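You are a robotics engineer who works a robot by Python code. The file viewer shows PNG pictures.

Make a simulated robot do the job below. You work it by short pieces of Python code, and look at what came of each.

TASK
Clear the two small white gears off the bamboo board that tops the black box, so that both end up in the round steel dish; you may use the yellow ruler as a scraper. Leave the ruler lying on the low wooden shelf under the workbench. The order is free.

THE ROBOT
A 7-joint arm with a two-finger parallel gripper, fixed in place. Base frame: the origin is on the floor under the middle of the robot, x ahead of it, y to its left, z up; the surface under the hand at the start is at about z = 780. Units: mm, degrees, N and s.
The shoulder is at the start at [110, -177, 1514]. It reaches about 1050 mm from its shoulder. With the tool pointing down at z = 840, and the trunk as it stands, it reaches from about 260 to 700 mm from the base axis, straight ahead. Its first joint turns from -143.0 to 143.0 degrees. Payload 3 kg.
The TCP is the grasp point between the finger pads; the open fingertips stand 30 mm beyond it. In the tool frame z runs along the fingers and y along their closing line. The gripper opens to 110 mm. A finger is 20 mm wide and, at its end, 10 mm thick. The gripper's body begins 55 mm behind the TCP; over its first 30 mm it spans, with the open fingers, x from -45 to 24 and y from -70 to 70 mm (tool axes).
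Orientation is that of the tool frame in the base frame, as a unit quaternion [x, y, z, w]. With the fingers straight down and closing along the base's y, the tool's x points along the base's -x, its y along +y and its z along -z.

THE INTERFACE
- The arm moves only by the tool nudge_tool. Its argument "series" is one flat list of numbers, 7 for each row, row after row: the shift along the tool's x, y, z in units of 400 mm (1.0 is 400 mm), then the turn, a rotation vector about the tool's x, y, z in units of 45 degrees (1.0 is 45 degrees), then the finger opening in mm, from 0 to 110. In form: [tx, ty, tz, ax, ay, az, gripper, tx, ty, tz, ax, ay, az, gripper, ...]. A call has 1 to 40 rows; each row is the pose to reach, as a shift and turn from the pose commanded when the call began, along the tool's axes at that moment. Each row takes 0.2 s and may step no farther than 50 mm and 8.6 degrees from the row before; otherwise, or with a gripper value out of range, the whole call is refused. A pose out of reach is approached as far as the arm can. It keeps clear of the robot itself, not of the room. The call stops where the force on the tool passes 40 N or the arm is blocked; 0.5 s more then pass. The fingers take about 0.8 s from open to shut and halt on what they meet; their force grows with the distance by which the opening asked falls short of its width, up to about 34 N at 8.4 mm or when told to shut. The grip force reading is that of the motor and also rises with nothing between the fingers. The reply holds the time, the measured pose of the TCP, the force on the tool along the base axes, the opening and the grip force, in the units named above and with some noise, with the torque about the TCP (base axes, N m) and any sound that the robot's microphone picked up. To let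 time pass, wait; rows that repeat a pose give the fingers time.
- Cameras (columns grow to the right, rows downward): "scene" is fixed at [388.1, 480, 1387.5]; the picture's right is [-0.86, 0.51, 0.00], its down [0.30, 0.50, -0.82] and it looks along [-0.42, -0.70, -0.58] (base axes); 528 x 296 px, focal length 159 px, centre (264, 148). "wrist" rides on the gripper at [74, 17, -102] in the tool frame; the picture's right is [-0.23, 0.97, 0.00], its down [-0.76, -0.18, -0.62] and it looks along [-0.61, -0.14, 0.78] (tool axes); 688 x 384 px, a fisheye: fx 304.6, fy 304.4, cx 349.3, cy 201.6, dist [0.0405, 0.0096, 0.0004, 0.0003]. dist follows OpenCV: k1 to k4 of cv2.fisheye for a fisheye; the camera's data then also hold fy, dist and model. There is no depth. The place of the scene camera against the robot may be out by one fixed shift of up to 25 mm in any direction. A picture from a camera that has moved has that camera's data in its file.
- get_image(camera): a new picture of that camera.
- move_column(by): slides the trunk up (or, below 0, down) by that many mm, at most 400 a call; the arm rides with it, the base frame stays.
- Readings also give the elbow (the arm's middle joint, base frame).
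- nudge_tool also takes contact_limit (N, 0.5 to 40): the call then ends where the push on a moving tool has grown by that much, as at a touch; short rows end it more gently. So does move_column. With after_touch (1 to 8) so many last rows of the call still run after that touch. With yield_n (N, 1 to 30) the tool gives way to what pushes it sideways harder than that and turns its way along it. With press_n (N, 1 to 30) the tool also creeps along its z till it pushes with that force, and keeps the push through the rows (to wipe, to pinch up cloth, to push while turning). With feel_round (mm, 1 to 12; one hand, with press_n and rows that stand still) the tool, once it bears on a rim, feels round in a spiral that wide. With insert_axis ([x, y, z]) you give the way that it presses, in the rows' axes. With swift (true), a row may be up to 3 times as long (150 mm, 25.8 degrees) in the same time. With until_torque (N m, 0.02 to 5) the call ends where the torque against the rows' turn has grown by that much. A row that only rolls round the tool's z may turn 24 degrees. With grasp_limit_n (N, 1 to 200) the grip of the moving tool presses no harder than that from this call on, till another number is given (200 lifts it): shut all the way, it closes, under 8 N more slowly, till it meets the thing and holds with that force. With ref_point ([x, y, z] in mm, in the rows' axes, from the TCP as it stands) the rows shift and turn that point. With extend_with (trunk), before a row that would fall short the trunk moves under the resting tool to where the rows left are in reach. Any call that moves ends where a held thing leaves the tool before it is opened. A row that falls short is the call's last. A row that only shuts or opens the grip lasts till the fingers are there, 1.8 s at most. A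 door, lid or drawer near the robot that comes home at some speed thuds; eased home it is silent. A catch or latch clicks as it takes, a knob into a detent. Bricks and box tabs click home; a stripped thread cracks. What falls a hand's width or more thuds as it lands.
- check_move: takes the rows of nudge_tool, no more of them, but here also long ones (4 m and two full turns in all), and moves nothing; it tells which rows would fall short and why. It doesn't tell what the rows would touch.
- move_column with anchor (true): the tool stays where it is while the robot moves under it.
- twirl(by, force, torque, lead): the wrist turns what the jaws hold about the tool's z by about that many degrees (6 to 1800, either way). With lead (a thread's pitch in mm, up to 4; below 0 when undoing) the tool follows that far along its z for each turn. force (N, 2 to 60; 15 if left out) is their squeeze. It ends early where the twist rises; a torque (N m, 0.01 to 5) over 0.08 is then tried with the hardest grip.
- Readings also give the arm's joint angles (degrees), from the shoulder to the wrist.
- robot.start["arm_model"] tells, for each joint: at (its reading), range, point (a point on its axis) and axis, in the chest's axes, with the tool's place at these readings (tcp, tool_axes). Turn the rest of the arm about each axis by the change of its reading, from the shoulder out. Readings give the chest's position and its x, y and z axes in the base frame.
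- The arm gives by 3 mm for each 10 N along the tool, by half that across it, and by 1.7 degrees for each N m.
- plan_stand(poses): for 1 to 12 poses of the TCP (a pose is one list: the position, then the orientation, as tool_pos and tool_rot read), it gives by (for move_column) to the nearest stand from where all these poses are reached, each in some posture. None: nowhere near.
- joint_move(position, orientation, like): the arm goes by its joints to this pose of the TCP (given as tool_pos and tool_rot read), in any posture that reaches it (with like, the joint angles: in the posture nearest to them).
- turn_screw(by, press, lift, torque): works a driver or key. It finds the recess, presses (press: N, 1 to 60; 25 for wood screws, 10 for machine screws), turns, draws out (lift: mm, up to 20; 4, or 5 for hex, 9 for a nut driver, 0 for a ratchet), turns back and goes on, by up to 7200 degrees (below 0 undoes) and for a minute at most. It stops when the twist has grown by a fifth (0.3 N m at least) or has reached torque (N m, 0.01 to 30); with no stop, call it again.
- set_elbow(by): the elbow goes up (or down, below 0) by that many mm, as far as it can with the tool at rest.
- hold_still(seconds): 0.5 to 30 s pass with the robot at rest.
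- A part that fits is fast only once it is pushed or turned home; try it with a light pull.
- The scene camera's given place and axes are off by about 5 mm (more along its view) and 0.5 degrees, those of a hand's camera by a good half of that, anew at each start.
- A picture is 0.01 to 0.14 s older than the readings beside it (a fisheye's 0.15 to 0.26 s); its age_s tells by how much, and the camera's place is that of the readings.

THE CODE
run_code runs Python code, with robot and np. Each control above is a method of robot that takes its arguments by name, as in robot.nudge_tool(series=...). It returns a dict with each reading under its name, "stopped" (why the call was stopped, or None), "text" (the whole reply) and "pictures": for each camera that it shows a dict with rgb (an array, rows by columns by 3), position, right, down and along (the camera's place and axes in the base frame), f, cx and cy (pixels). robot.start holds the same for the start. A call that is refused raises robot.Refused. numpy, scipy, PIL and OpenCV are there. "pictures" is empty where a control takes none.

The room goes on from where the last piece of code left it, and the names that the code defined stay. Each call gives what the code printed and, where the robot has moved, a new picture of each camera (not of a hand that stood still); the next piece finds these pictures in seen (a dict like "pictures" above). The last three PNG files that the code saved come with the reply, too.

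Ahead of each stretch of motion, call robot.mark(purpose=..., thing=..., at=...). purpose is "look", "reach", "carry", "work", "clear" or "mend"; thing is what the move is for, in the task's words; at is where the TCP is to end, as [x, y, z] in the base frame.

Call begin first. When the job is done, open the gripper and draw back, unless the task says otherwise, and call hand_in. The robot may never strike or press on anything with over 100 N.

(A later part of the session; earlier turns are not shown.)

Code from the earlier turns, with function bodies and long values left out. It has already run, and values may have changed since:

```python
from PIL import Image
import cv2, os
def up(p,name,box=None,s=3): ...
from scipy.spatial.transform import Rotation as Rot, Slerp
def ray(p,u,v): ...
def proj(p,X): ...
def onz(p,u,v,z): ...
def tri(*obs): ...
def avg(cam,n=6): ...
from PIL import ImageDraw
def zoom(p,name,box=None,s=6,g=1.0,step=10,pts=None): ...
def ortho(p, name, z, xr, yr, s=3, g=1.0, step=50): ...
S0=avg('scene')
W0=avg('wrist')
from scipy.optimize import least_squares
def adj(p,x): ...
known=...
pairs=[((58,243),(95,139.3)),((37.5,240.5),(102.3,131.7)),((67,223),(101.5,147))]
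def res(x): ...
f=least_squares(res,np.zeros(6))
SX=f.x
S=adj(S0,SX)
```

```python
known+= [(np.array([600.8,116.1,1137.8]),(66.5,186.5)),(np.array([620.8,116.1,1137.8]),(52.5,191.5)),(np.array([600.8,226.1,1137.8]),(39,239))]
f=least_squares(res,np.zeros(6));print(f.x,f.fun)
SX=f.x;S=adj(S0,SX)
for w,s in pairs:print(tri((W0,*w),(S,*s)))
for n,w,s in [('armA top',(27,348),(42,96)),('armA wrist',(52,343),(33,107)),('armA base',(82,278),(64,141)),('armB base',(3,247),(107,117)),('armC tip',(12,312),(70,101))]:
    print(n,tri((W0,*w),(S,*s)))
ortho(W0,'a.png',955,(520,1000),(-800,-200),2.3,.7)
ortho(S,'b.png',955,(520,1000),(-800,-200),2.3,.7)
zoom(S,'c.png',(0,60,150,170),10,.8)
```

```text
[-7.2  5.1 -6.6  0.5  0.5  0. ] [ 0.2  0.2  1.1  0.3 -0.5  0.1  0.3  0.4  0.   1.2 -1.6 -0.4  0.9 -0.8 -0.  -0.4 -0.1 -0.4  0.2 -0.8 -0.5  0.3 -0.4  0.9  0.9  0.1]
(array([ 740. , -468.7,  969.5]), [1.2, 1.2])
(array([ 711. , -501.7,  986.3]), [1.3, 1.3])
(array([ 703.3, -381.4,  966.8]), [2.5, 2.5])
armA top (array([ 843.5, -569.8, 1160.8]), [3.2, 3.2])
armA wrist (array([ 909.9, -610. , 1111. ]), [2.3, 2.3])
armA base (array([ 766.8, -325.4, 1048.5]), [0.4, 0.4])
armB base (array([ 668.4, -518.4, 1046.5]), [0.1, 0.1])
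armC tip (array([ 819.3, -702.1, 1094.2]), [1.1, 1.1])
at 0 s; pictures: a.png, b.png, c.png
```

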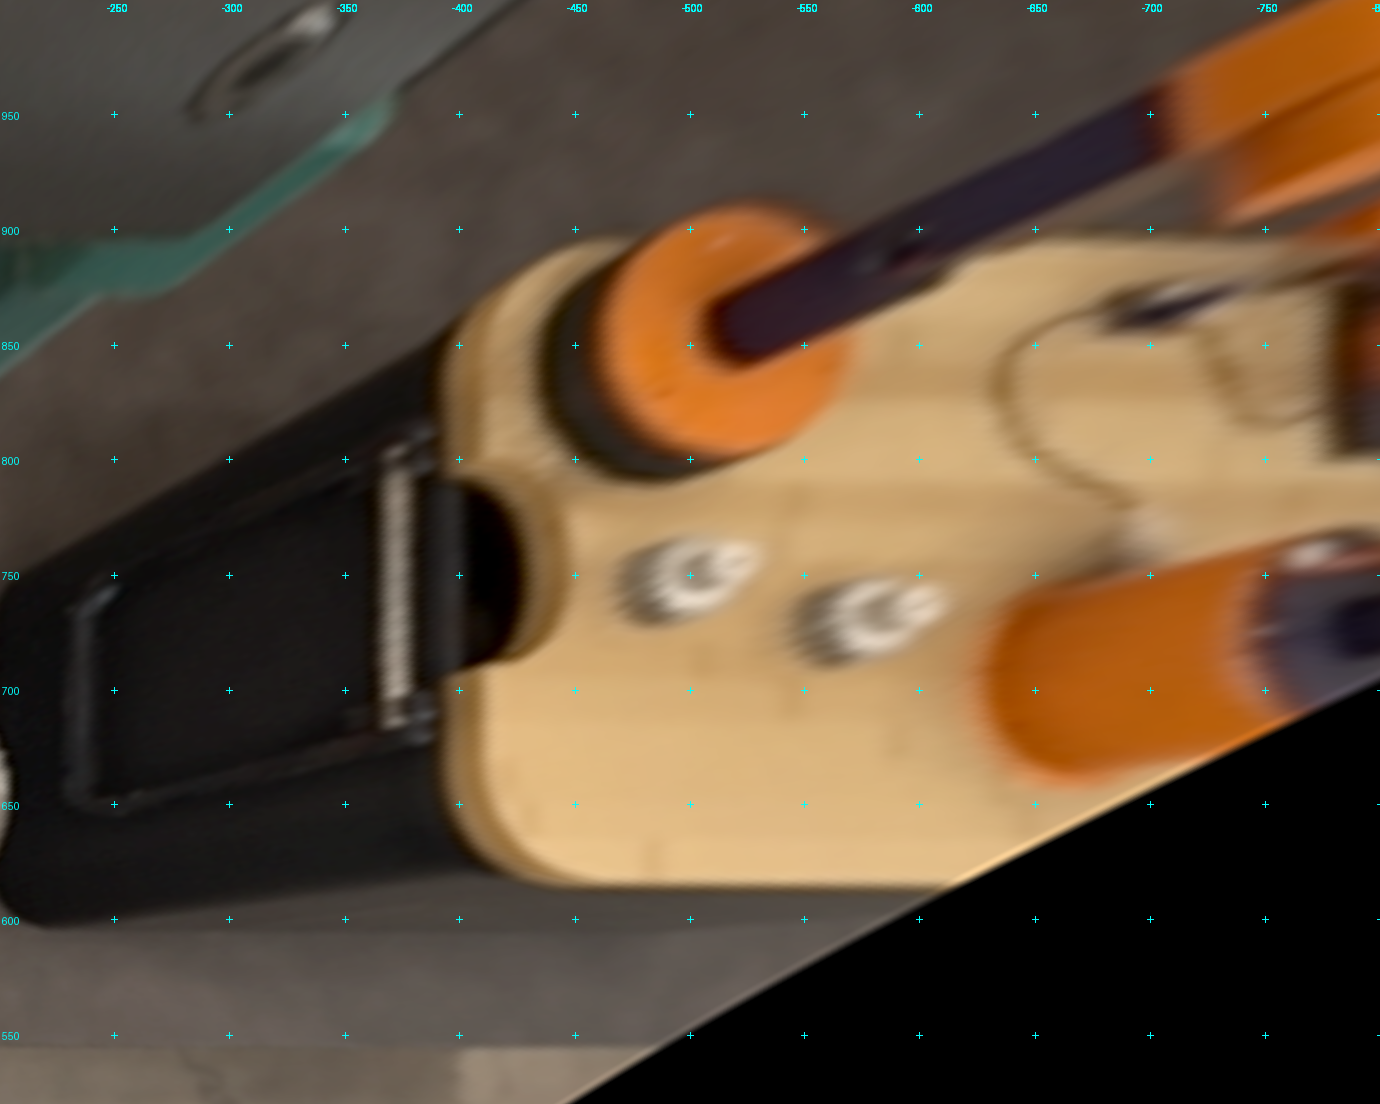

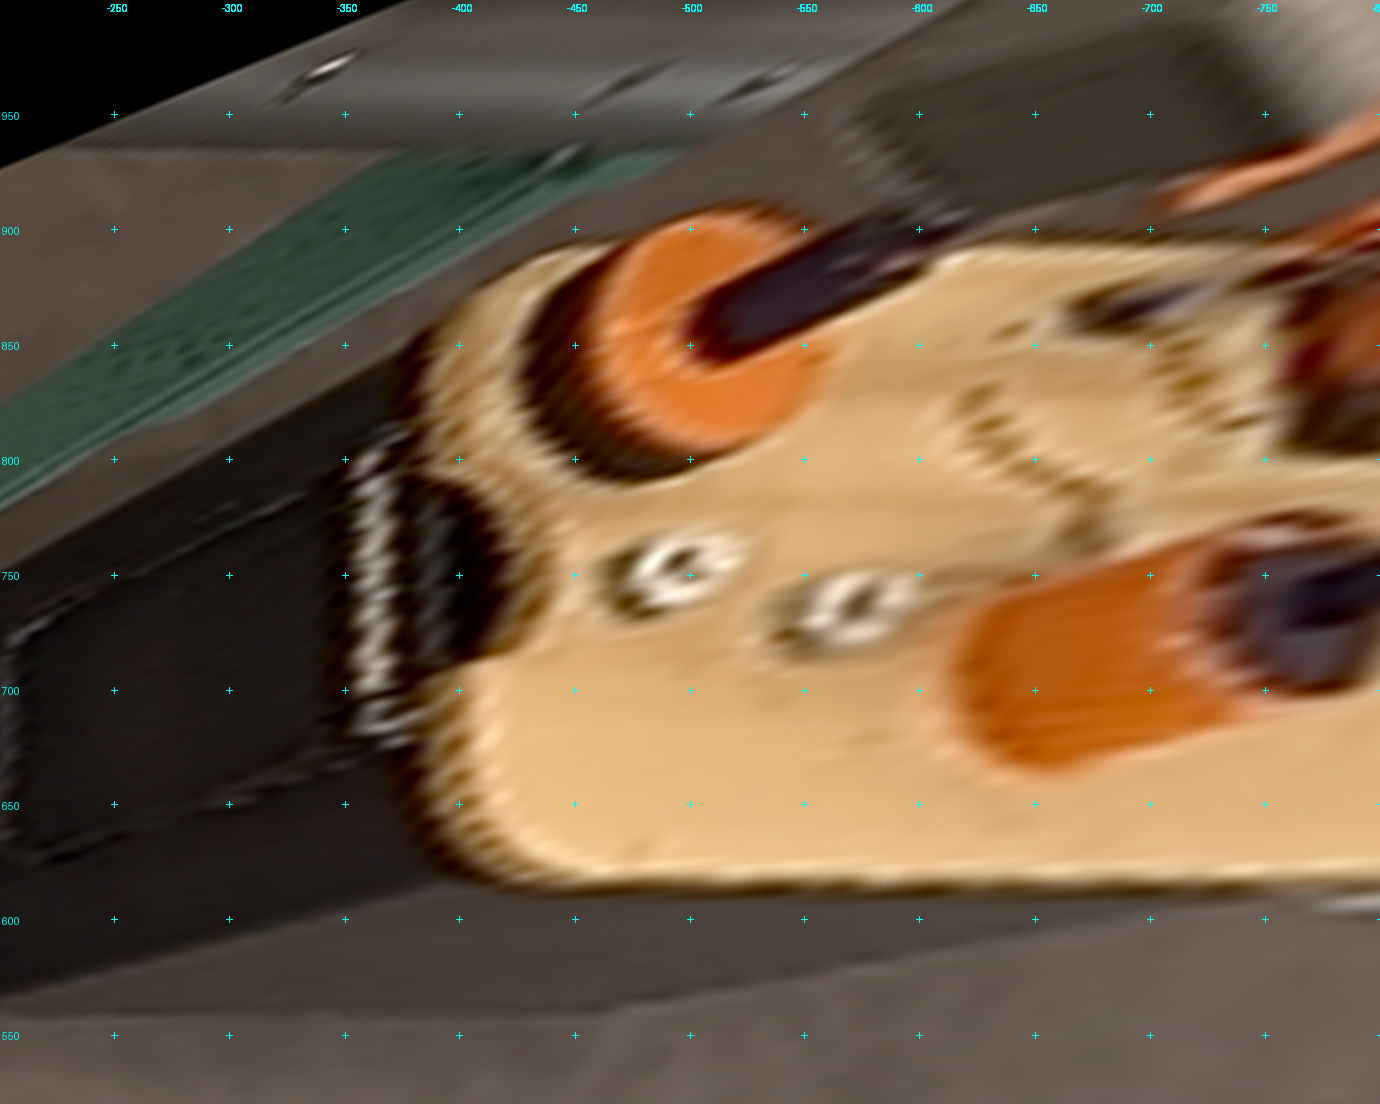

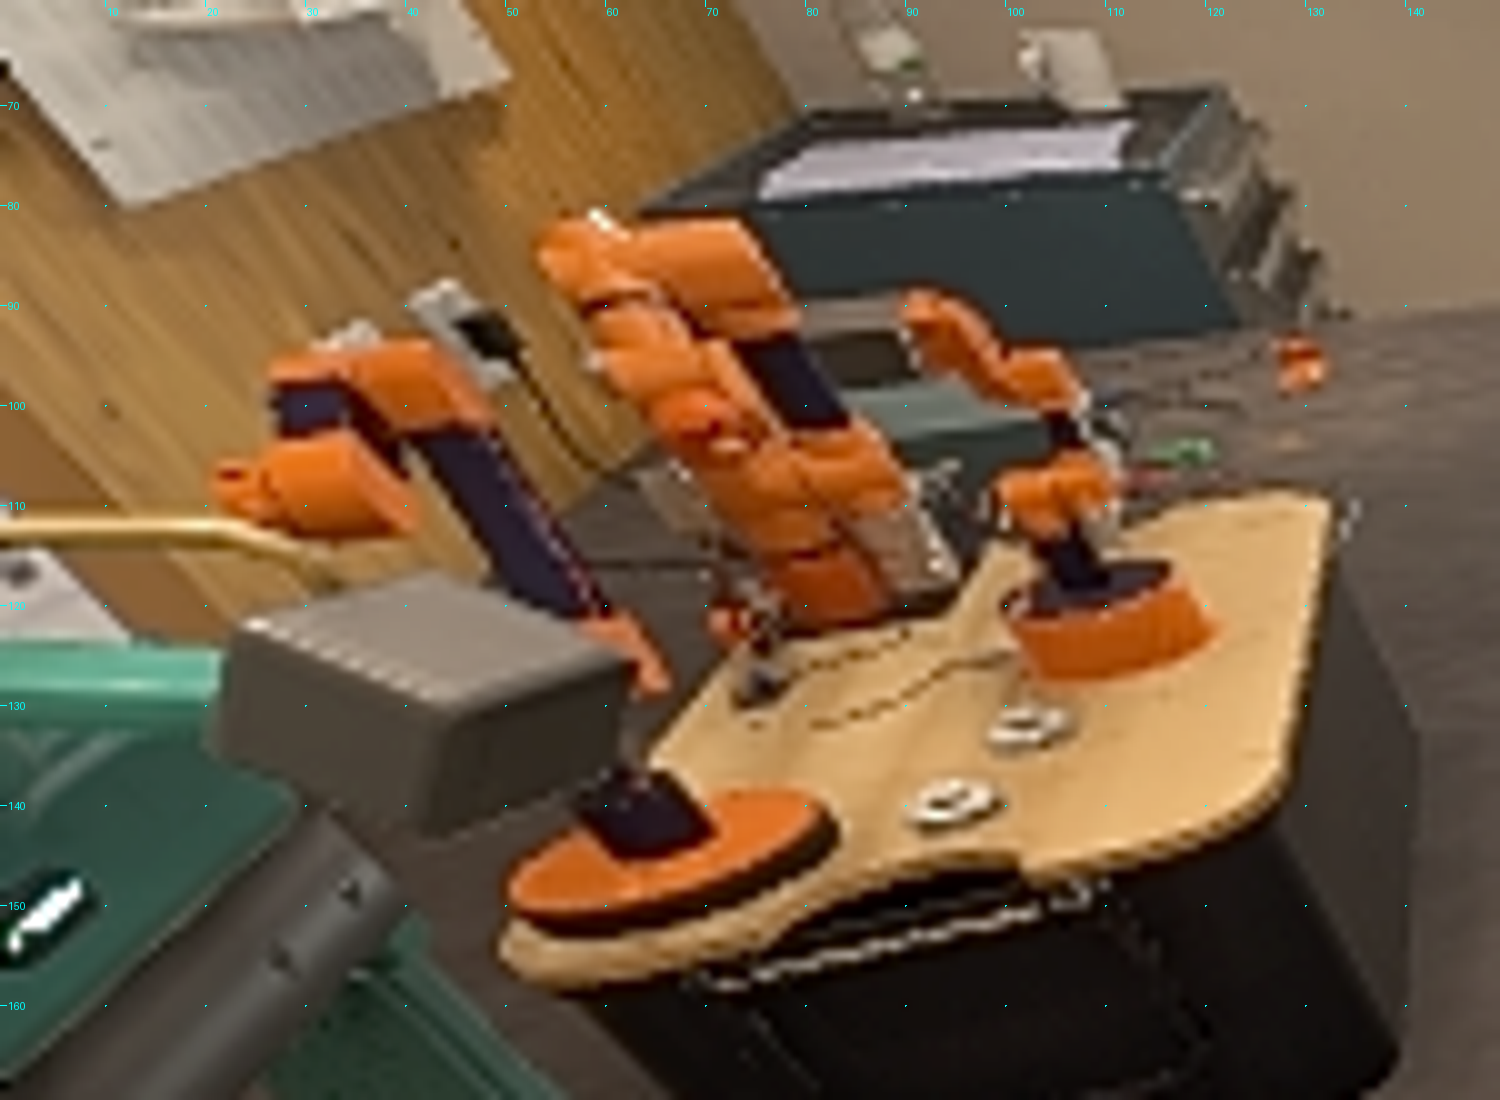

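```python
R0=Rot.from_quat([0,1,0,0])
def ori(yaw=0,tilt=0):
    # tilt>0: fingers lean forward (in the yawed heading)
    return Rot.from_euler('z',yaw,degrees=True)*Rot.from_euler('y',-tilt,degrees=True)*R0
st={'p':np.array(robot.start['tool_pos'],float),'R':Rot.from_quat(robot.start['tool_rot']),'g':110.,'last':robot.start}
def row(p,R,g):
    return list(st['R'].inv().apply(np.array(p,float)-st['p'])/400)+list(np.degrees((st['R'].inv()*R).as_rotvec())/45)+[float(g)]
def path(wps,v=40,w=7,blend=30,ease=True):
    ps=[st['p']]+[np.array(a[0],float) for a in wps];Rs=[st['R']]+[a[1] for a in wps];gs=[st['g']]+[a[2] for a in wps]
    L=[max(np.linalg.norm(ps[i+1]-ps[i]),np.degrees((Rs[i].inv()*Rs[i+1]).magnitude())*v/w,1e-3) for i in range(len(wps))]
    s=np.r_[0,np.cumsum(L)];T=s[-1];sl=Slerp(s,Rot.concatenate(Rs));ps=np.array(ps)
    n=1
    while True:
        i=np.arange(n);wt=np.minimum(1,np.minimum(i+1,n-i)/2.5) if ease else np.ones(n)
        if T*wt.max()/wt.sum()<=v:break
        n+=1
    out=[]
    for t in np.cumsum(wt)/wt.sum()*T:
        t=min(t,T);b=min(blend,t,T-t);tt=np.clip(t+np.linspace(-b,b,11),0,T)
        out.append((np.array([np.interp(tt,s,ps[:,k]).mean() for k in range(3)]),sl(t),np.interp(t,s,gs)))
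    return out
def ser(pp):return [float(x) for a in pp for x in row(*a)]
def sync(r,p=None,R=None):
    st['last']=r;mp=np.array(r['tool_pos'],float);mR=Rot.from_quat(r['tool_rot'])
    if p is not None and not r['stopped'] and np.linalg.norm(mp-p)<5: st['p'],st['R']=np.array(p,float),R
    else: st['p'],st['R']=mp,mR
    print(r['text'])
def go(wps,v=40,w=7,blend=30,ease=True,**kw):
    pp=path(wps,v,w,blend,ease);assert len(pp)<=40,len(pp)
    r=robot.nudge_tool(series=ser(pp),**kw);st['g']=pp[-1][2];sync(r,pp[-1][0],pp[-1][1]);return r
def chk(wps):
    r=robot.check_move(series=ser(wps));print(r['text']);return r
for yaw in (0,-25):
    chk([([700,-380,1150],ori(yaw),60),([745,-490,1060],ori(yaw),60),([745,-490,980],ori(yaw),60),([728,-565,980],ori(yaw),60),([705,-300,1050],ori(yaw),60),([705,-300,820],ori(yaw),60)])
    print(robot.plan_stand(poses=[list(p)+list(ori(yaw).as_quat()) for p in ([700,-380,1150],[745,-490,980],[728,-565,980],[705,-300,815])])['text'])
```

```text
would fall short: row 1, 2, 3, 4, 5, 6 (row 1: joint 3, 6 at its end (1 is at the shoulder); short by 534.0 mm and 0.0 degrees; another posture of the arm reaches the last pose; with extend_with the robot looks for a place from which the rows are in reach)
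by: None
would fall short: row 1, 2, 3, 4, 5, 6 (row 1: joint 3, 6 at its end (1 is at the shoulder); short by 535.0 mm and 24.0 degrees; another posture of the arm reaches the last pose; with extend_with the robot looks for a place from which the rows are in reach)
by: None
at 0 s; pictures: scene, wrist
```

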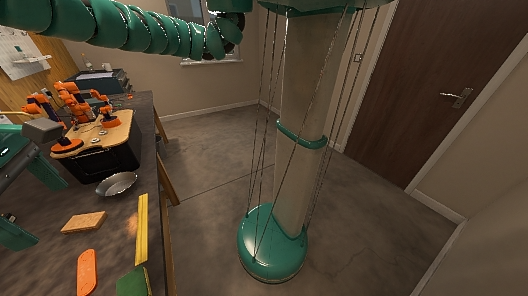

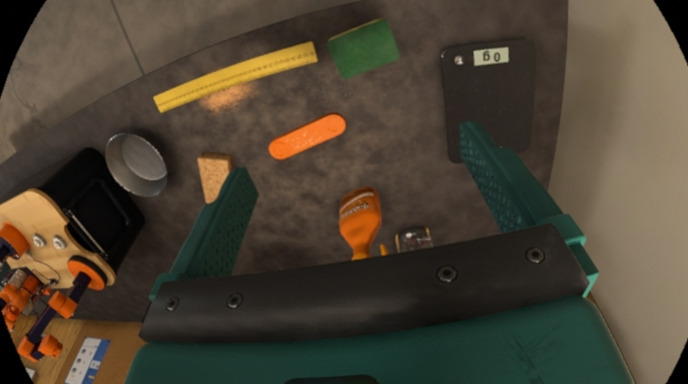

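```python
AM=robot.start['arm_model']
q0=np.array(AM['at']);AX=np.array(AM['axis']);PT=np.array(AM['point']);RG=np.array(AM['range'])
CH=np.array(robot.start['chest position']);CA=np.array(robot.start['chest axes']).T
def fk(q,dz=0,pts=False):
    R=np.eye(3);t=np.zeros(3);P=[]
    for i in range(7):
        P.append(R@PT[i]+t)
        Ri=Rot.from_rotvec(AX[i]*np.radians(q[i]-q0[i])).as_matrix()
        t=t+R@(PT[i]-Ri@PT[i]);R=R@Ri
    p=R@np.array(AM['tcp'])+t;P.append(p)
    P=np.array(P)@CA.T+CH+[0,0,dz]
    Rt=Rot.from_matrix(CA@R@np.array(AM['tool_axes']).T)
    return (P if pts else P[-1]),Rt
print(fk(q0,pts=True)[0]); print(fk(np.zeros(7),pts=True)[0])
def ik(p,R,dz=0,qi=None,n=1):
    best=None
    for k in range(n):
        qq=(q0 if qi is None else np.array(qi,float)) if k==0 else np.random.uniform(RG[:,0],RG[:,1])
        qq=np.clip(qq,RG[:,0]+.01,RG[:,1]-.01)
        def r(q):
            a,b=fk(q,dz);return np.r_[a-p,np.degrees((b*R.inv()).as_rotvec())*5,(q-qq)*.003]
        f=least_squares(r,qq,bounds=(RG[:,0],RG[:,1]),max_nfev=60)
        e=np.linalg.norm(f.fun[:6])
        if best is None or e<best[1]:best=(f.x,round(e,1))
        if e<.5:break
    return best
for p in ([700,-380,1150],[745,-490,980],[728,-565,980],[705,-300,815],[611,-40,810]):
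    for tilt in (0,10,20):
        print(p,tilt,robot.plan_stand(poses=[list(p)+list(ori(-20,tilt).as_quat())])['text'],ik(np.array(p),ori(-20,tilt),n=3))
```

```text
[[ 110.6 -176.8 1513.8]
 [ 203.6 -208.4 1352.5]
 [ 324.3 -209.9 1381.8]
 [ 480.5   -4.5 1416. ]
 [ 518.    47.  1429.8]
 [ 609.2  172.  1364.1]
 [ 609.3  171.9 1304.1]
 [ 609.4  171.9 1169.1]]
[[ 110.6 -176.8 1513.8]
 [ 208.8 -176.7 1352.5]
 [ 208.9 -139.2 1234.1]
 [ 221.9 -139.3  974.1]
 [ 221.9 -139.3  908.9]
 [ 125.  -139.2  771.5]
 [ 125.  -139.3  711.5]
 [ 125.  -139.3  576.5]]
[700, -380, 1150] 0 by: 0.0 (array([ 55.1,  36.5, -24.2,  -4.8,  14.5, -28. ,  10. ]), np.float64(0.0))
[700, -380, 1150] 10 by: -100.0 (array([ -14.1,   22.1,   25.4,    3.4, -159.3,   26.2,  164.9]), np.float64(0.0))
[700, -380, 1150] 20 by: 0.0 (array([ 49.3,  16.2, -22. ,  14.8, 152.4,  30.9, 172. ]), np.float64(15.1))
[745, -490, 980] 0 by: None (array([ 36.2,  23.8,  -5.1,   6.9,  -3.2, -32.1,  -7.1]), np.float64(23.7))
[745, -490, 980] 10 by: -200.0 (array([ 42.5,  24.3,  -9.3,   4.8,  -4.5, -27.7,  -4.9]), np.float64(0.0))
[745, -490, 980] 20 by: -100.0 (array([ 54.5,  26. , -18. ,  -0.3,  -8. , -19.7,   2.5]), np.float64(0.0))
[728, -565, 980] 0 by: None (array([ 42.1,  23.9,  -5.1,   6.9,  -3.1, -31.6, -13. ]), np.float64(41.4))
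[728, -565, 980] 10 by: -200.0 (array([ 42.8,  23.6,  -4.9,   6.9,  -0.8, -29.1, -13.9]), np.float64(15.7))
[728, -565, 980] 20 by: -200.0 (array([ 53.1,  24.8, -11.8,   3. ,  -2.5, -22.6, -10.9]), np.float64(0.0))
[705, -300, 815] 0 by: -200.0 (array([ 22.1,  17.8,  -4.8,   6.8,  -5.7, -26.9,   6.5]), np.float64(6.4))
[705, -300, 815] 10 by: -200.0 (array([ 39.1,  18.3, -16.9,   2. , -23.4, -19.8,  18.5]), np.float64(0.0))
[705, -300, 815] 20 by: -100.0 (array([ 39.8,  19.3, -19. ,  -2.8, -38.7, -12.7,  38.3]), np.float64(0.0))
[611, -40, 810] 0 by: -100.0 (array([ 24.2,  18.6, -24.1,  -3.6, -30.6, -18.5,  57.2]), np.float64(0.0))
[611, -40, 810] 10 by: -100.0 (array([ 21.6,  19. , -26. ,  -7.5, -51.6, -14.3,  84.1]), np.float64(0.0))
[611, -40, 810] 20 by: -100.0 (array([ 36. ,  13.2, -33. ,  -8.7, -88.8, -18.2, 105.8]), np.float64(0.0))
at 0 s; pictures: scene, wrist
```

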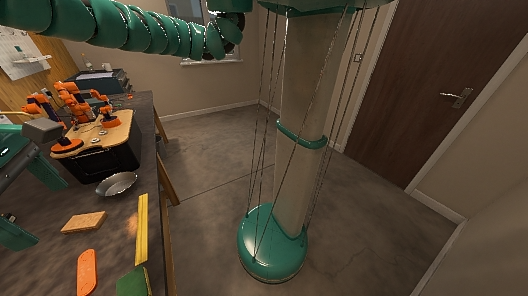

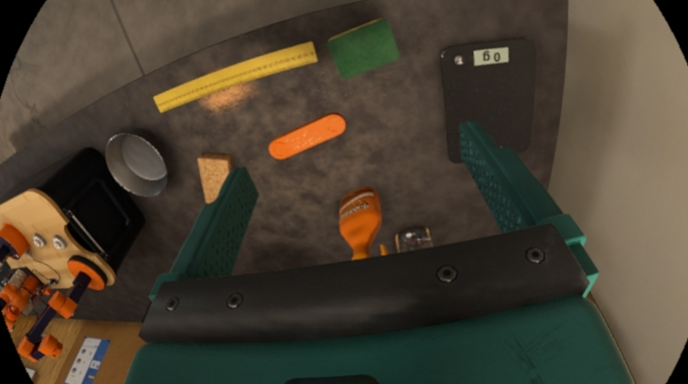

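```python
for dz in (-100,-150,-200,-250):
    print(dz,[ (ik(np.array(p),ori(-28,20),dz,[45,25,-10,3,0,-22,0])) for p in ([690,-360,1060],[738,-575,975],[735,-530,1050],[705,-300,815])])
RG1=ori(-28,20)
wps=[([715,0,1175],ori(-5,8),95),([735,-190,1185],ori(-17,15),78),([700,-375,1200],RG1,60)]
pp=path(wps,45,7,80);print(len(pp));chk(pp)
```

```text
-100 [(array([-29.1,  37. ,  34. ,  -2.2, -16. , -23.2,  -9.9]), np.float64(0.0)), (array([ 51.3,  29.7, -11.3,  -0.1,  -0.1, -22.9,  -0.8]), np.float64(0.0)), (array([ 73.4,  27.7, -30.3,   7.1, -10.7, -31.7,  11.2]), np.float64(0.0)), (array([ 27.9,  26.8, -15.1, -10.6, -34.6,  -8.6,  58.8]), np.float64(0.0))]
-150 [(array([ 71.9,  37. , -36. ,   2.4,  12.9, -31.2,  31.3]), np.float64(51.8)), (array([ 65.8,  28.4, -22.1,   5.2,  -5.3, -29.2,   5. ]), np.float64(0.0)), (array([ 65.4,  25.5, -26.6,  14.1, -17.1, -39. ,   2.5]), np.float64(0.0)), (array([ 14.7,  29.8,  -3.4, -12.1, -17.5,  -7.7,  35.1]), np.float64(0.0))]
-200 [(array([ 74.3,  37. , -36. ,   6.6,  14.4, -36.5,  33.2]), np.float64(47.7)), (array([ 61. ,  26.1, -19.7,  12.5,  -9.5, -36.8,  -0.4]), np.float64(0.0)), (array([ 67.9,  29.1, -26.6,  12.1,  -7.4, -39. ,   8.3]), np.float64(0.0)), (array([ 20.6,  32.3,  -8.6, -13.7, -15. ,  -8.2,  37.4]), np.float64(0.0))]
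-250 [(array([ 76.1,  37. , -36. ,   9.4,  15.7, -39. ,  34.6]), np.float64(36.2)), (array([ 58.5,  27.8, -17.4,  13. ,  -5.4, -38.8,   0.2]), np.float64(0.0)), (array([ 67. ,  32.4, -24.1,  10.5,   2.3, -39. ,  11.4]), np.float64(0.0)), (array([ 31.8,  35.2, -17.6, -13.8,  -3. , -10.1,  34.2]), np.float64(0.0))]
15
would fall short: row 3, 4, 5, 6, 7, 8, 9, 10, 11, 12, 13, 14, 15 (row 3: joint 3, 6 at its end (1 is at the shoulder); short by 18.0 mm and 1.0 degrees; the last pose is in reach with the trunk moved by 50.0 mm; with extend_with the robot looks for a place from which the rows are in reach)
at 0 s; pictures: scene, wrist
```

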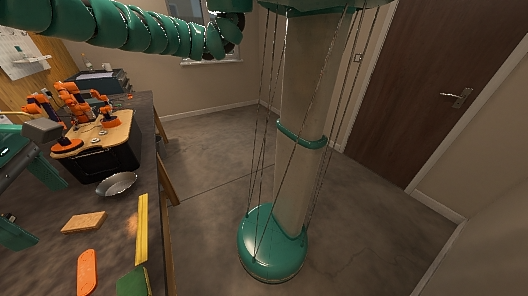

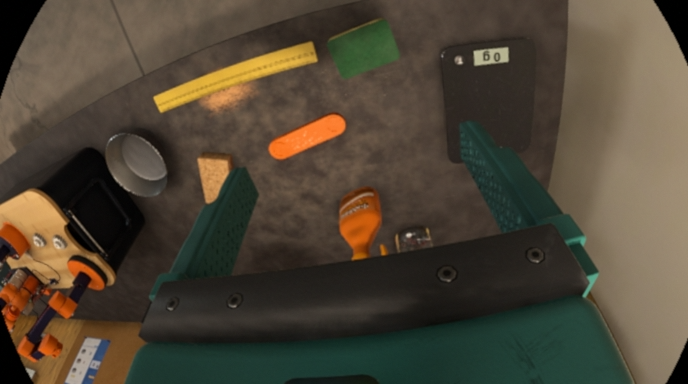

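```python
wps=[([680,50,1160],ori(-5,0),100),([728,-100,1155],ori(-13,0),86),([728,-240,1150],ori(-20,2),73),([695,-380,1150],ori(-28,5),60)]
pp=path(wps,45,7,60);print(len(pp));chk(pp)
U=np.array([0,0,100])
nxt=[(np.array([728,-480,1025])+U,ori(-28,15),60),(np.array([737,-485,980])+U,ori(-28,15),60),(np.array([728,-480,1020])+U,ori(-28,15),60),(np.array([700,-300,1010])+U,ori(-28,10),60),(np.array([700,-300,815])+U,ori(-28,10),60),(np.array([700,-300,1010])+U,ori(-28,10),60),(np.array([712,-555,1025])+U,ori(-28,18),60),(np.array([720,-560,980])+U,ori(-28,18),60)]
chk(pp+nxt);
```

```text
15
would fall short: row 13, 15 (row 13: joint 3, 6 at its end (1 is at the shoulder); short by 7.0 mm and 0.0 degrees; another posture of the arm reaches the last pose; with extend_with the robot looks for a place from which the rows are in reach)
would fall short: row 13, 15 (row 13: joint 3, 6 at its end (1 is at the shoulder); short by 7.0 mm and 0.0 degrees; another posture of the arm reaches the last pose; with extend_with the robot looks for a place from which the rows are in reach)
at 0 s; pictures: scene, wrist
```

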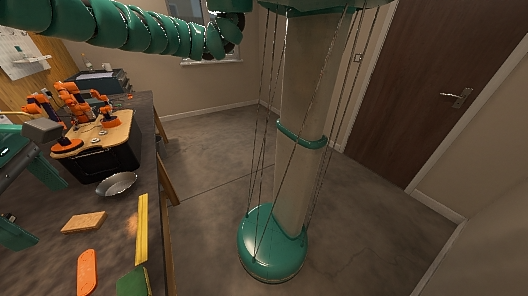

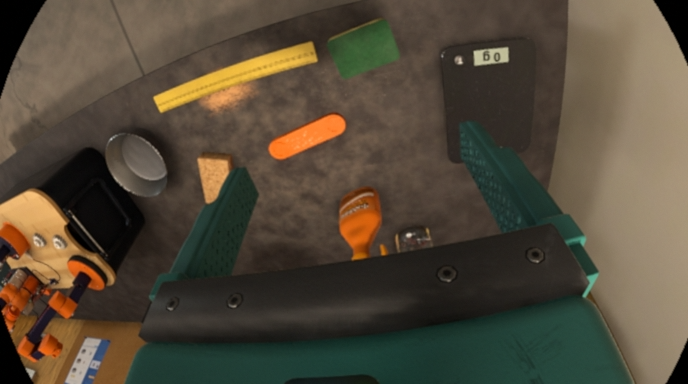

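```python
wps=[([680,50,1160],ori(-6,0),98),([728,-100,1153],ori(-16,0),80),([724,-270,1145],ori(-28,2),60)]
pp=path(wps,45,7,60);r=chk(pp)
if 'fall short' not in r['text'] or 'no row' in r['text']:
    robot.mark(purpose='reach',thing='first small white gear',at=[724,-270,1145])
    go(wps,45,7,60)
    W1=avg('wrist',4)
    zoom(W1,'a.png',None,2.4,.8,20)
```

```text
every row is in reach
time_s: 4.0
tool_pos: [723.1, -269.5, 1146.3]
tool_rot: [0.242, 0.97, -0.002, 0.016]
contact_force: [-0.3, 0.4, 0.5]
moment: [-0.04, -0.02, -0.01]
opening: 58.5
gripper_force: 0.0
joint angles: [61.9, 33.4, -35.3, 2.4, 8.8, -33.7, 38.4]
elbow: [496.0, -304.6, 1389.8]
joints allow a turn about the tool's z of: [140.0, -210.0]
trunk travel left (down, up): [-821.0, 69.0]
chest position: [1.7, -2.8, 1418.6]
chest axes: [[1.0, 0.0, -0.0021], [0.0, 1.0, 0.002], [0.0021, -0.002, 1.0]]
at 4 s; pictures: scene, wrist, a.png
```

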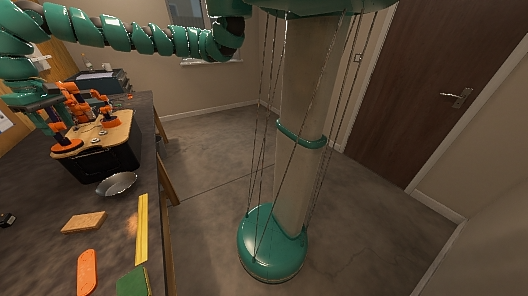

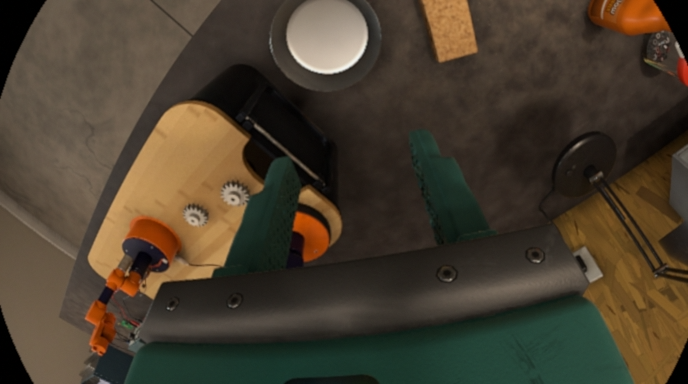

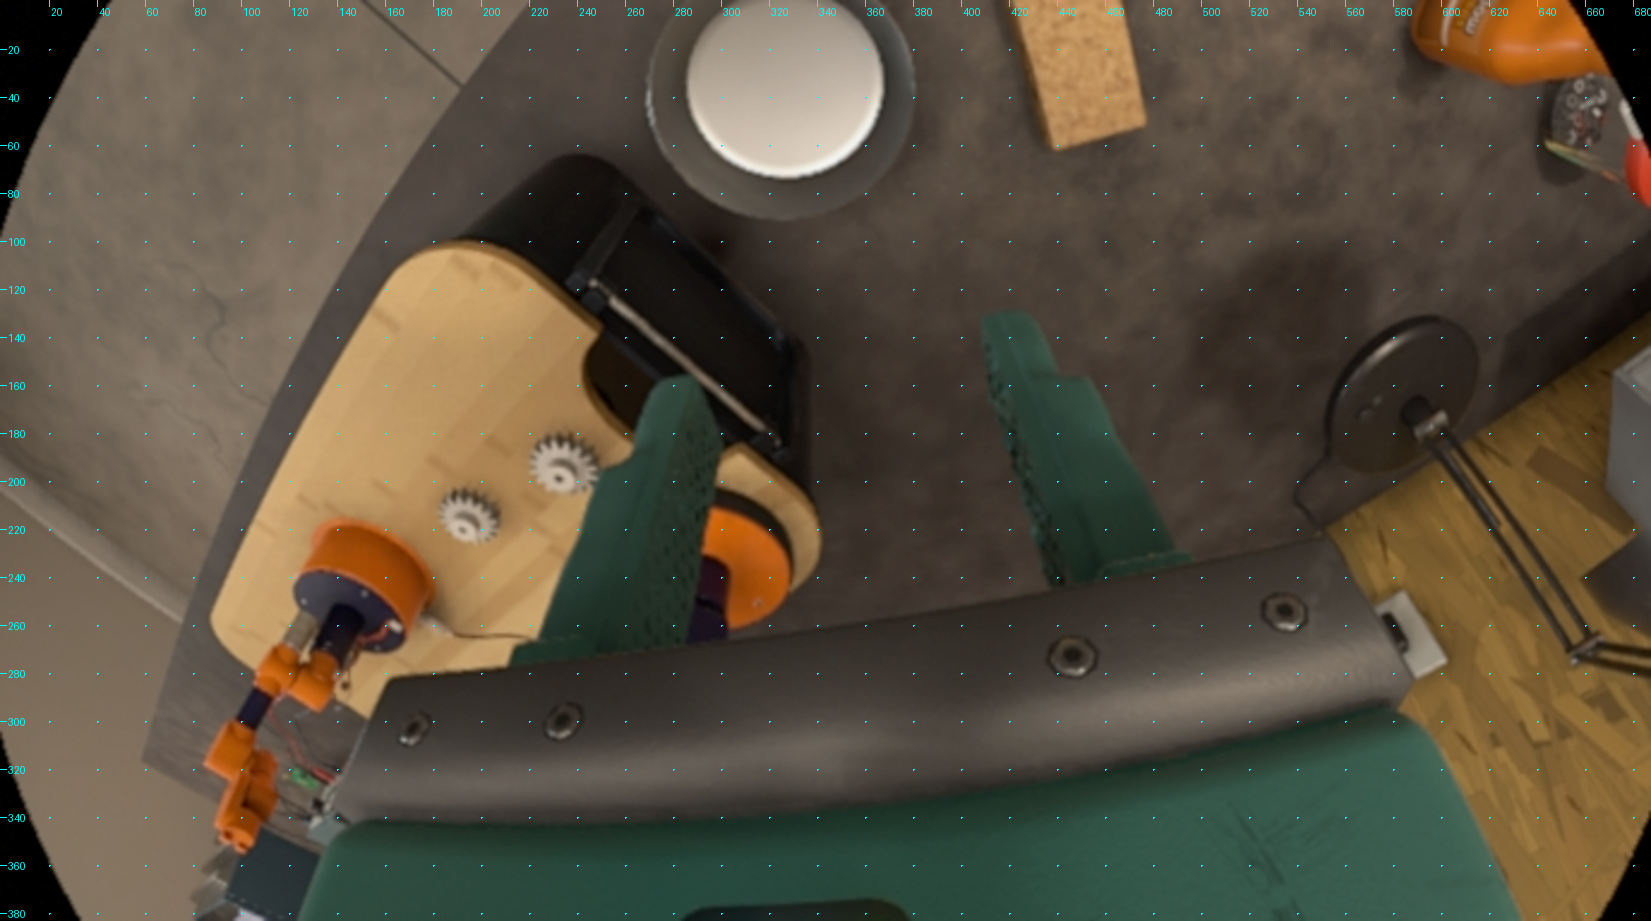

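```python
zoom(W1,'a.png',(160,120,280,240),10,.9)
zoom(W0,'b.png',(10,200,110,280),12,.9)
S1=adj(avg('scene'),SX);zoom(S1,'c.png',(0,50,150,190),9,.8)
print('g1 hub',tri((W0,58,246),(W1,232.5,199)))
print('g2 hub',tri((W0,37,243.5),(W1,193,219)))
print('notch',tri((W0,67,223.5),(W1,249.5,135.5)))
print('notch2',tri((W0,95,254),(W1,307,187.5)))
print('dish',[onz(W1,*uv,782) for uv in [(286,36),(367,34),(326,73.5)]],[onz(W1,*uv,825) for uv in [(269,40),(381,35),(326,91)]])
```

```text
g1 hub (array([ 741.9, -467.8,  976. ]), [1.3, 1.3])
g2 hub (array([ 722. , -535.3,  979.7]), [0.6, 0.6])
notch (array([ 704.9, -390.7,  965.1]), [0.2, 0.2])
notch2 (array([ 796.2, -399.7,  958. ]), [1.7, 1.7])
dish [array([ 661.2, -333. ,  782. ]), array([ 739., -244.,  782.]), array([ 744.7, -330.4,  782. ])] [array([ 648.7, -342.7,  825. ]), array([ 744.9, -228.2,  825. ]), array([ 756.2, -338. ,  825. ])]
at 4 s; pictures: a.png, b.png, c.png
```

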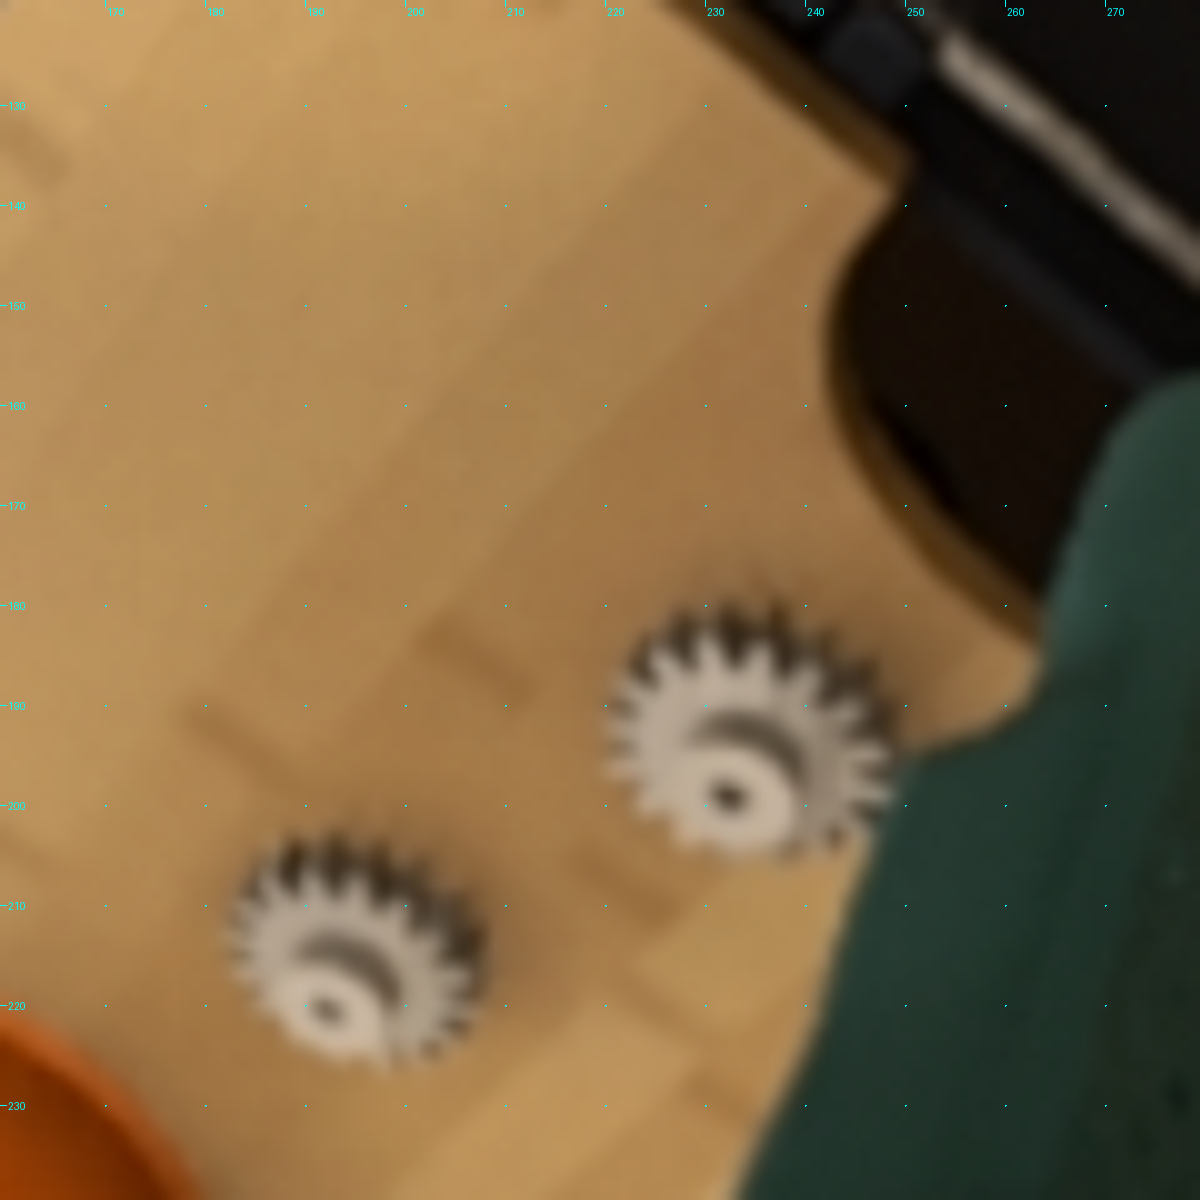

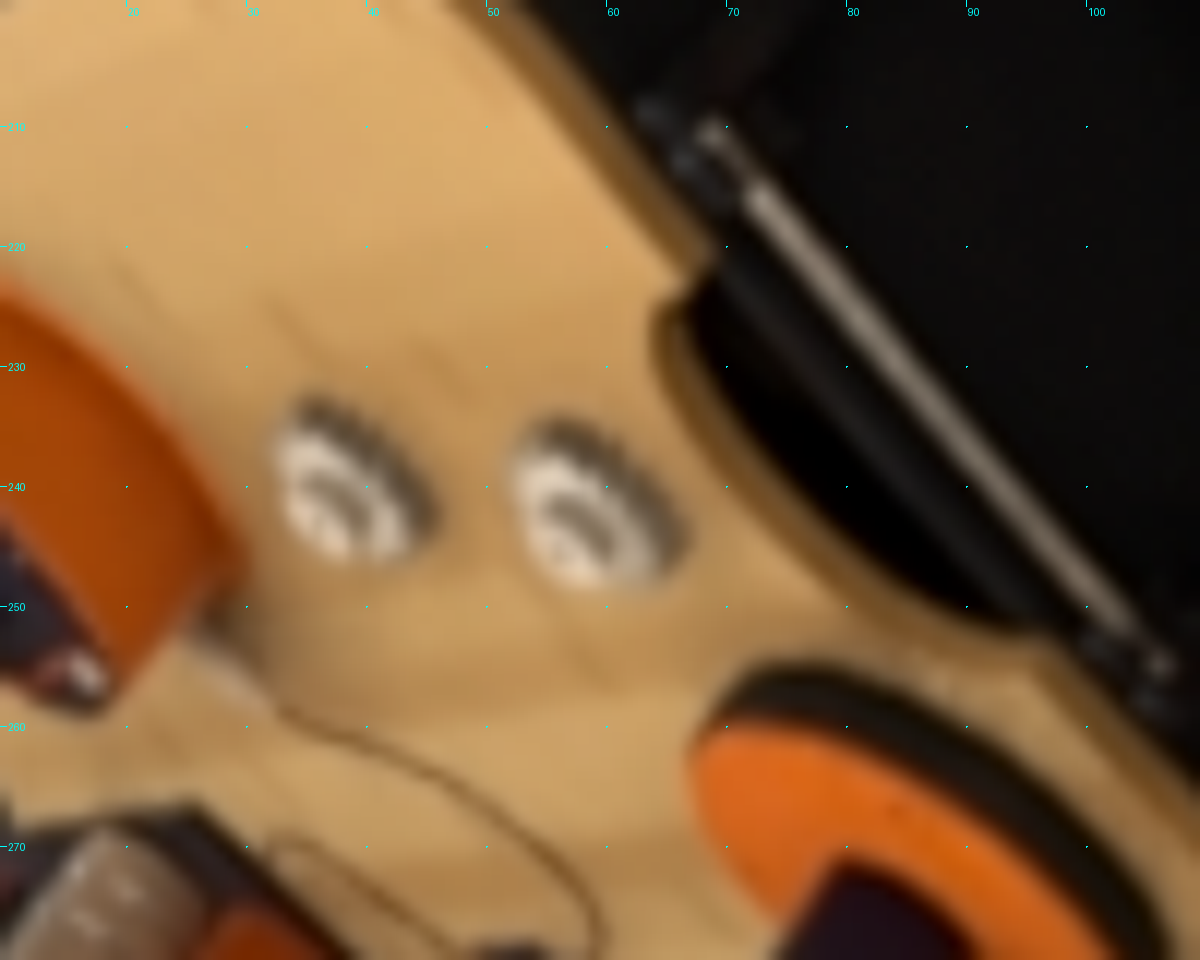

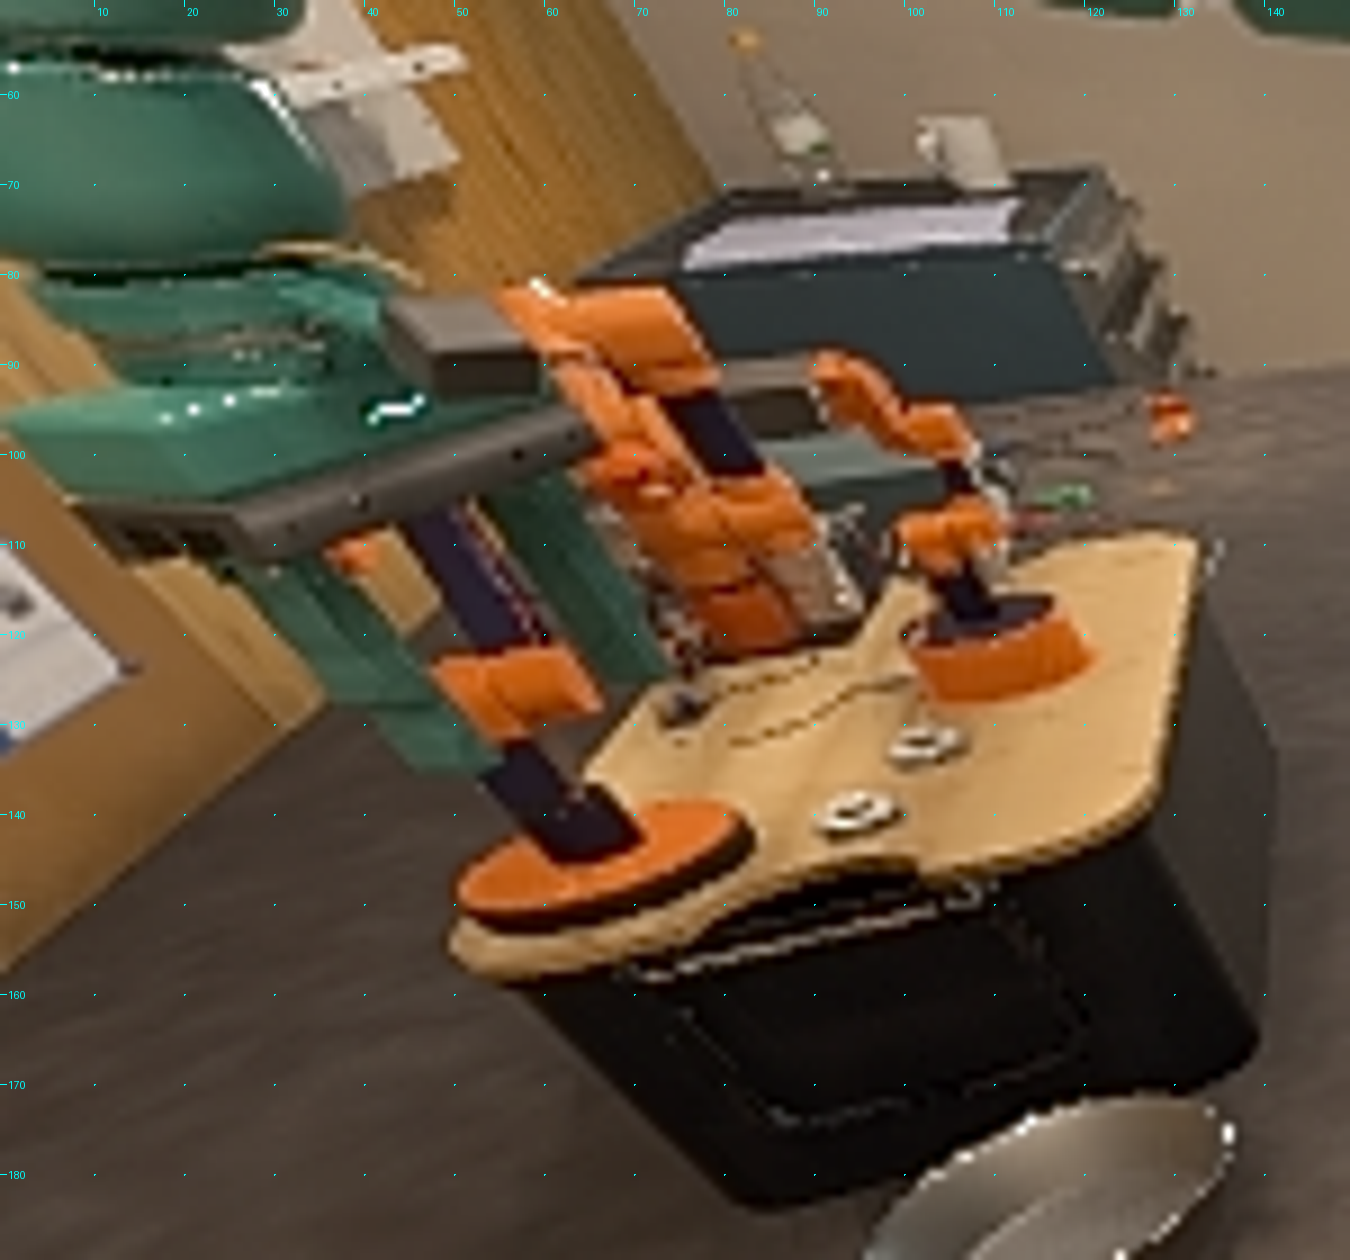

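```python
print('armB tip',tri((S1,91,90),(W1,97,348)),'elbow',tri((S1,103,96),(W1,95,313)),'sh',tri((S1,102,110),(W1,130,285)))
print('armA base',tri((W0,82,277),(W1,292,240)))
def tcp_for_tip(tip,R,d=30): return np.array(tip,float)-R.apply([0,0,d])
RG1=ori(-15,14)
pre1=tcp_for_tip([736,-466,1000],RG1)
wps=[([716,-380,1038],ori(-21,6),58),(pre1,RG1,58)]
r=chk([(np.array(p)+[0,0,100],R,g) for p,R,g in wps])
if 'every row' in r['text']:
    robot.mark(purpose='reach',thing='first small white gear',at=list(pre1))
    r=robot.move_column(by=-100);sync(r,st['p']+[0,0,-100],st['R'])
    W2=avg('wrist',3)
    r=chk(path(wps,40,7,40))
    if 'every row' in r['text']:
        go(wps,40,7,40)
        W3=avg('wrist',4);S3=adj(avg('scene'),SX)
        zoom(W2,'a.png',(100,40,340,240),6,.9);zoom(W3,'b.png',(200,50,460,230),6,.9);zoom(S3,'c.png',(0,50,150,190),8,.8)
```

```text
armB tip (array([ 692. , -606.9, 1158.6]), [2.5, 2.5]) elbow (array([ 674.4, -652.5, 1111.8]), [0.2, 0.2]) sh (array([ 702.3, -640.1, 1051.2]), [5.7, 5.7])
armA base (array([ 822.9, -450.1,  993.6]), [2.0, 2.0])
every row is in reach
time_s: 5.7
tool_pos: [721.8, -269.0, 1046.1]
tool_rot: [0.242, 0.97, -0.002, 0.016]
contact_force: [0.7, -0.5, 0.2]
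moment: [-0.04, -0.02, 0.02]
opening: 58.5
gripper_force: 0.1
joint angles: [62.0, 33.6, -35.3, 2.2, 9.4, -33.6, 38.5]
elbow: [499.7, -303.9, 1288.3]
trunk travel left (down, up): [-711.0, 179.0]
chest position: [1.4, -2.5, 1318.2]
chest axes: [[1.0, 0.0, -0.0021], [0.0, 1.0, 0.002], [0.0021, -0.002, 1.0]]
every row is in reach
time_s: 7.7
tool_pos: [728.1, -463.8, 1029.1]
tool_rot: [0.131, 0.984, -0.016, 0.12]
contact_force: [-0.9, -0.4, -0.1]
moment: [-0.01, 0.0, 0.01]
opening: 58.5
gripper_force: 0.1
joint angles: [75.0, 31.7, -32.9, 1.9, 2.9, -28.6, 6.7]
elbow: [456.1, -411.5, 1270.3]
joints allow a turn about the tool's z of: [180.0, -170.0]
trunk travel left (down, up): [-711.0, 179.0]
chest position: [2.1, -3.1, 1319.1]
chest axes: [[1.0, -0.0001, -0.002], [0.0001, 1.0, 0.0025], [0.002, -0.0025, 1.0]]
at 8 s; pictures: scene, wrist, a.png, b.png, c.png
```

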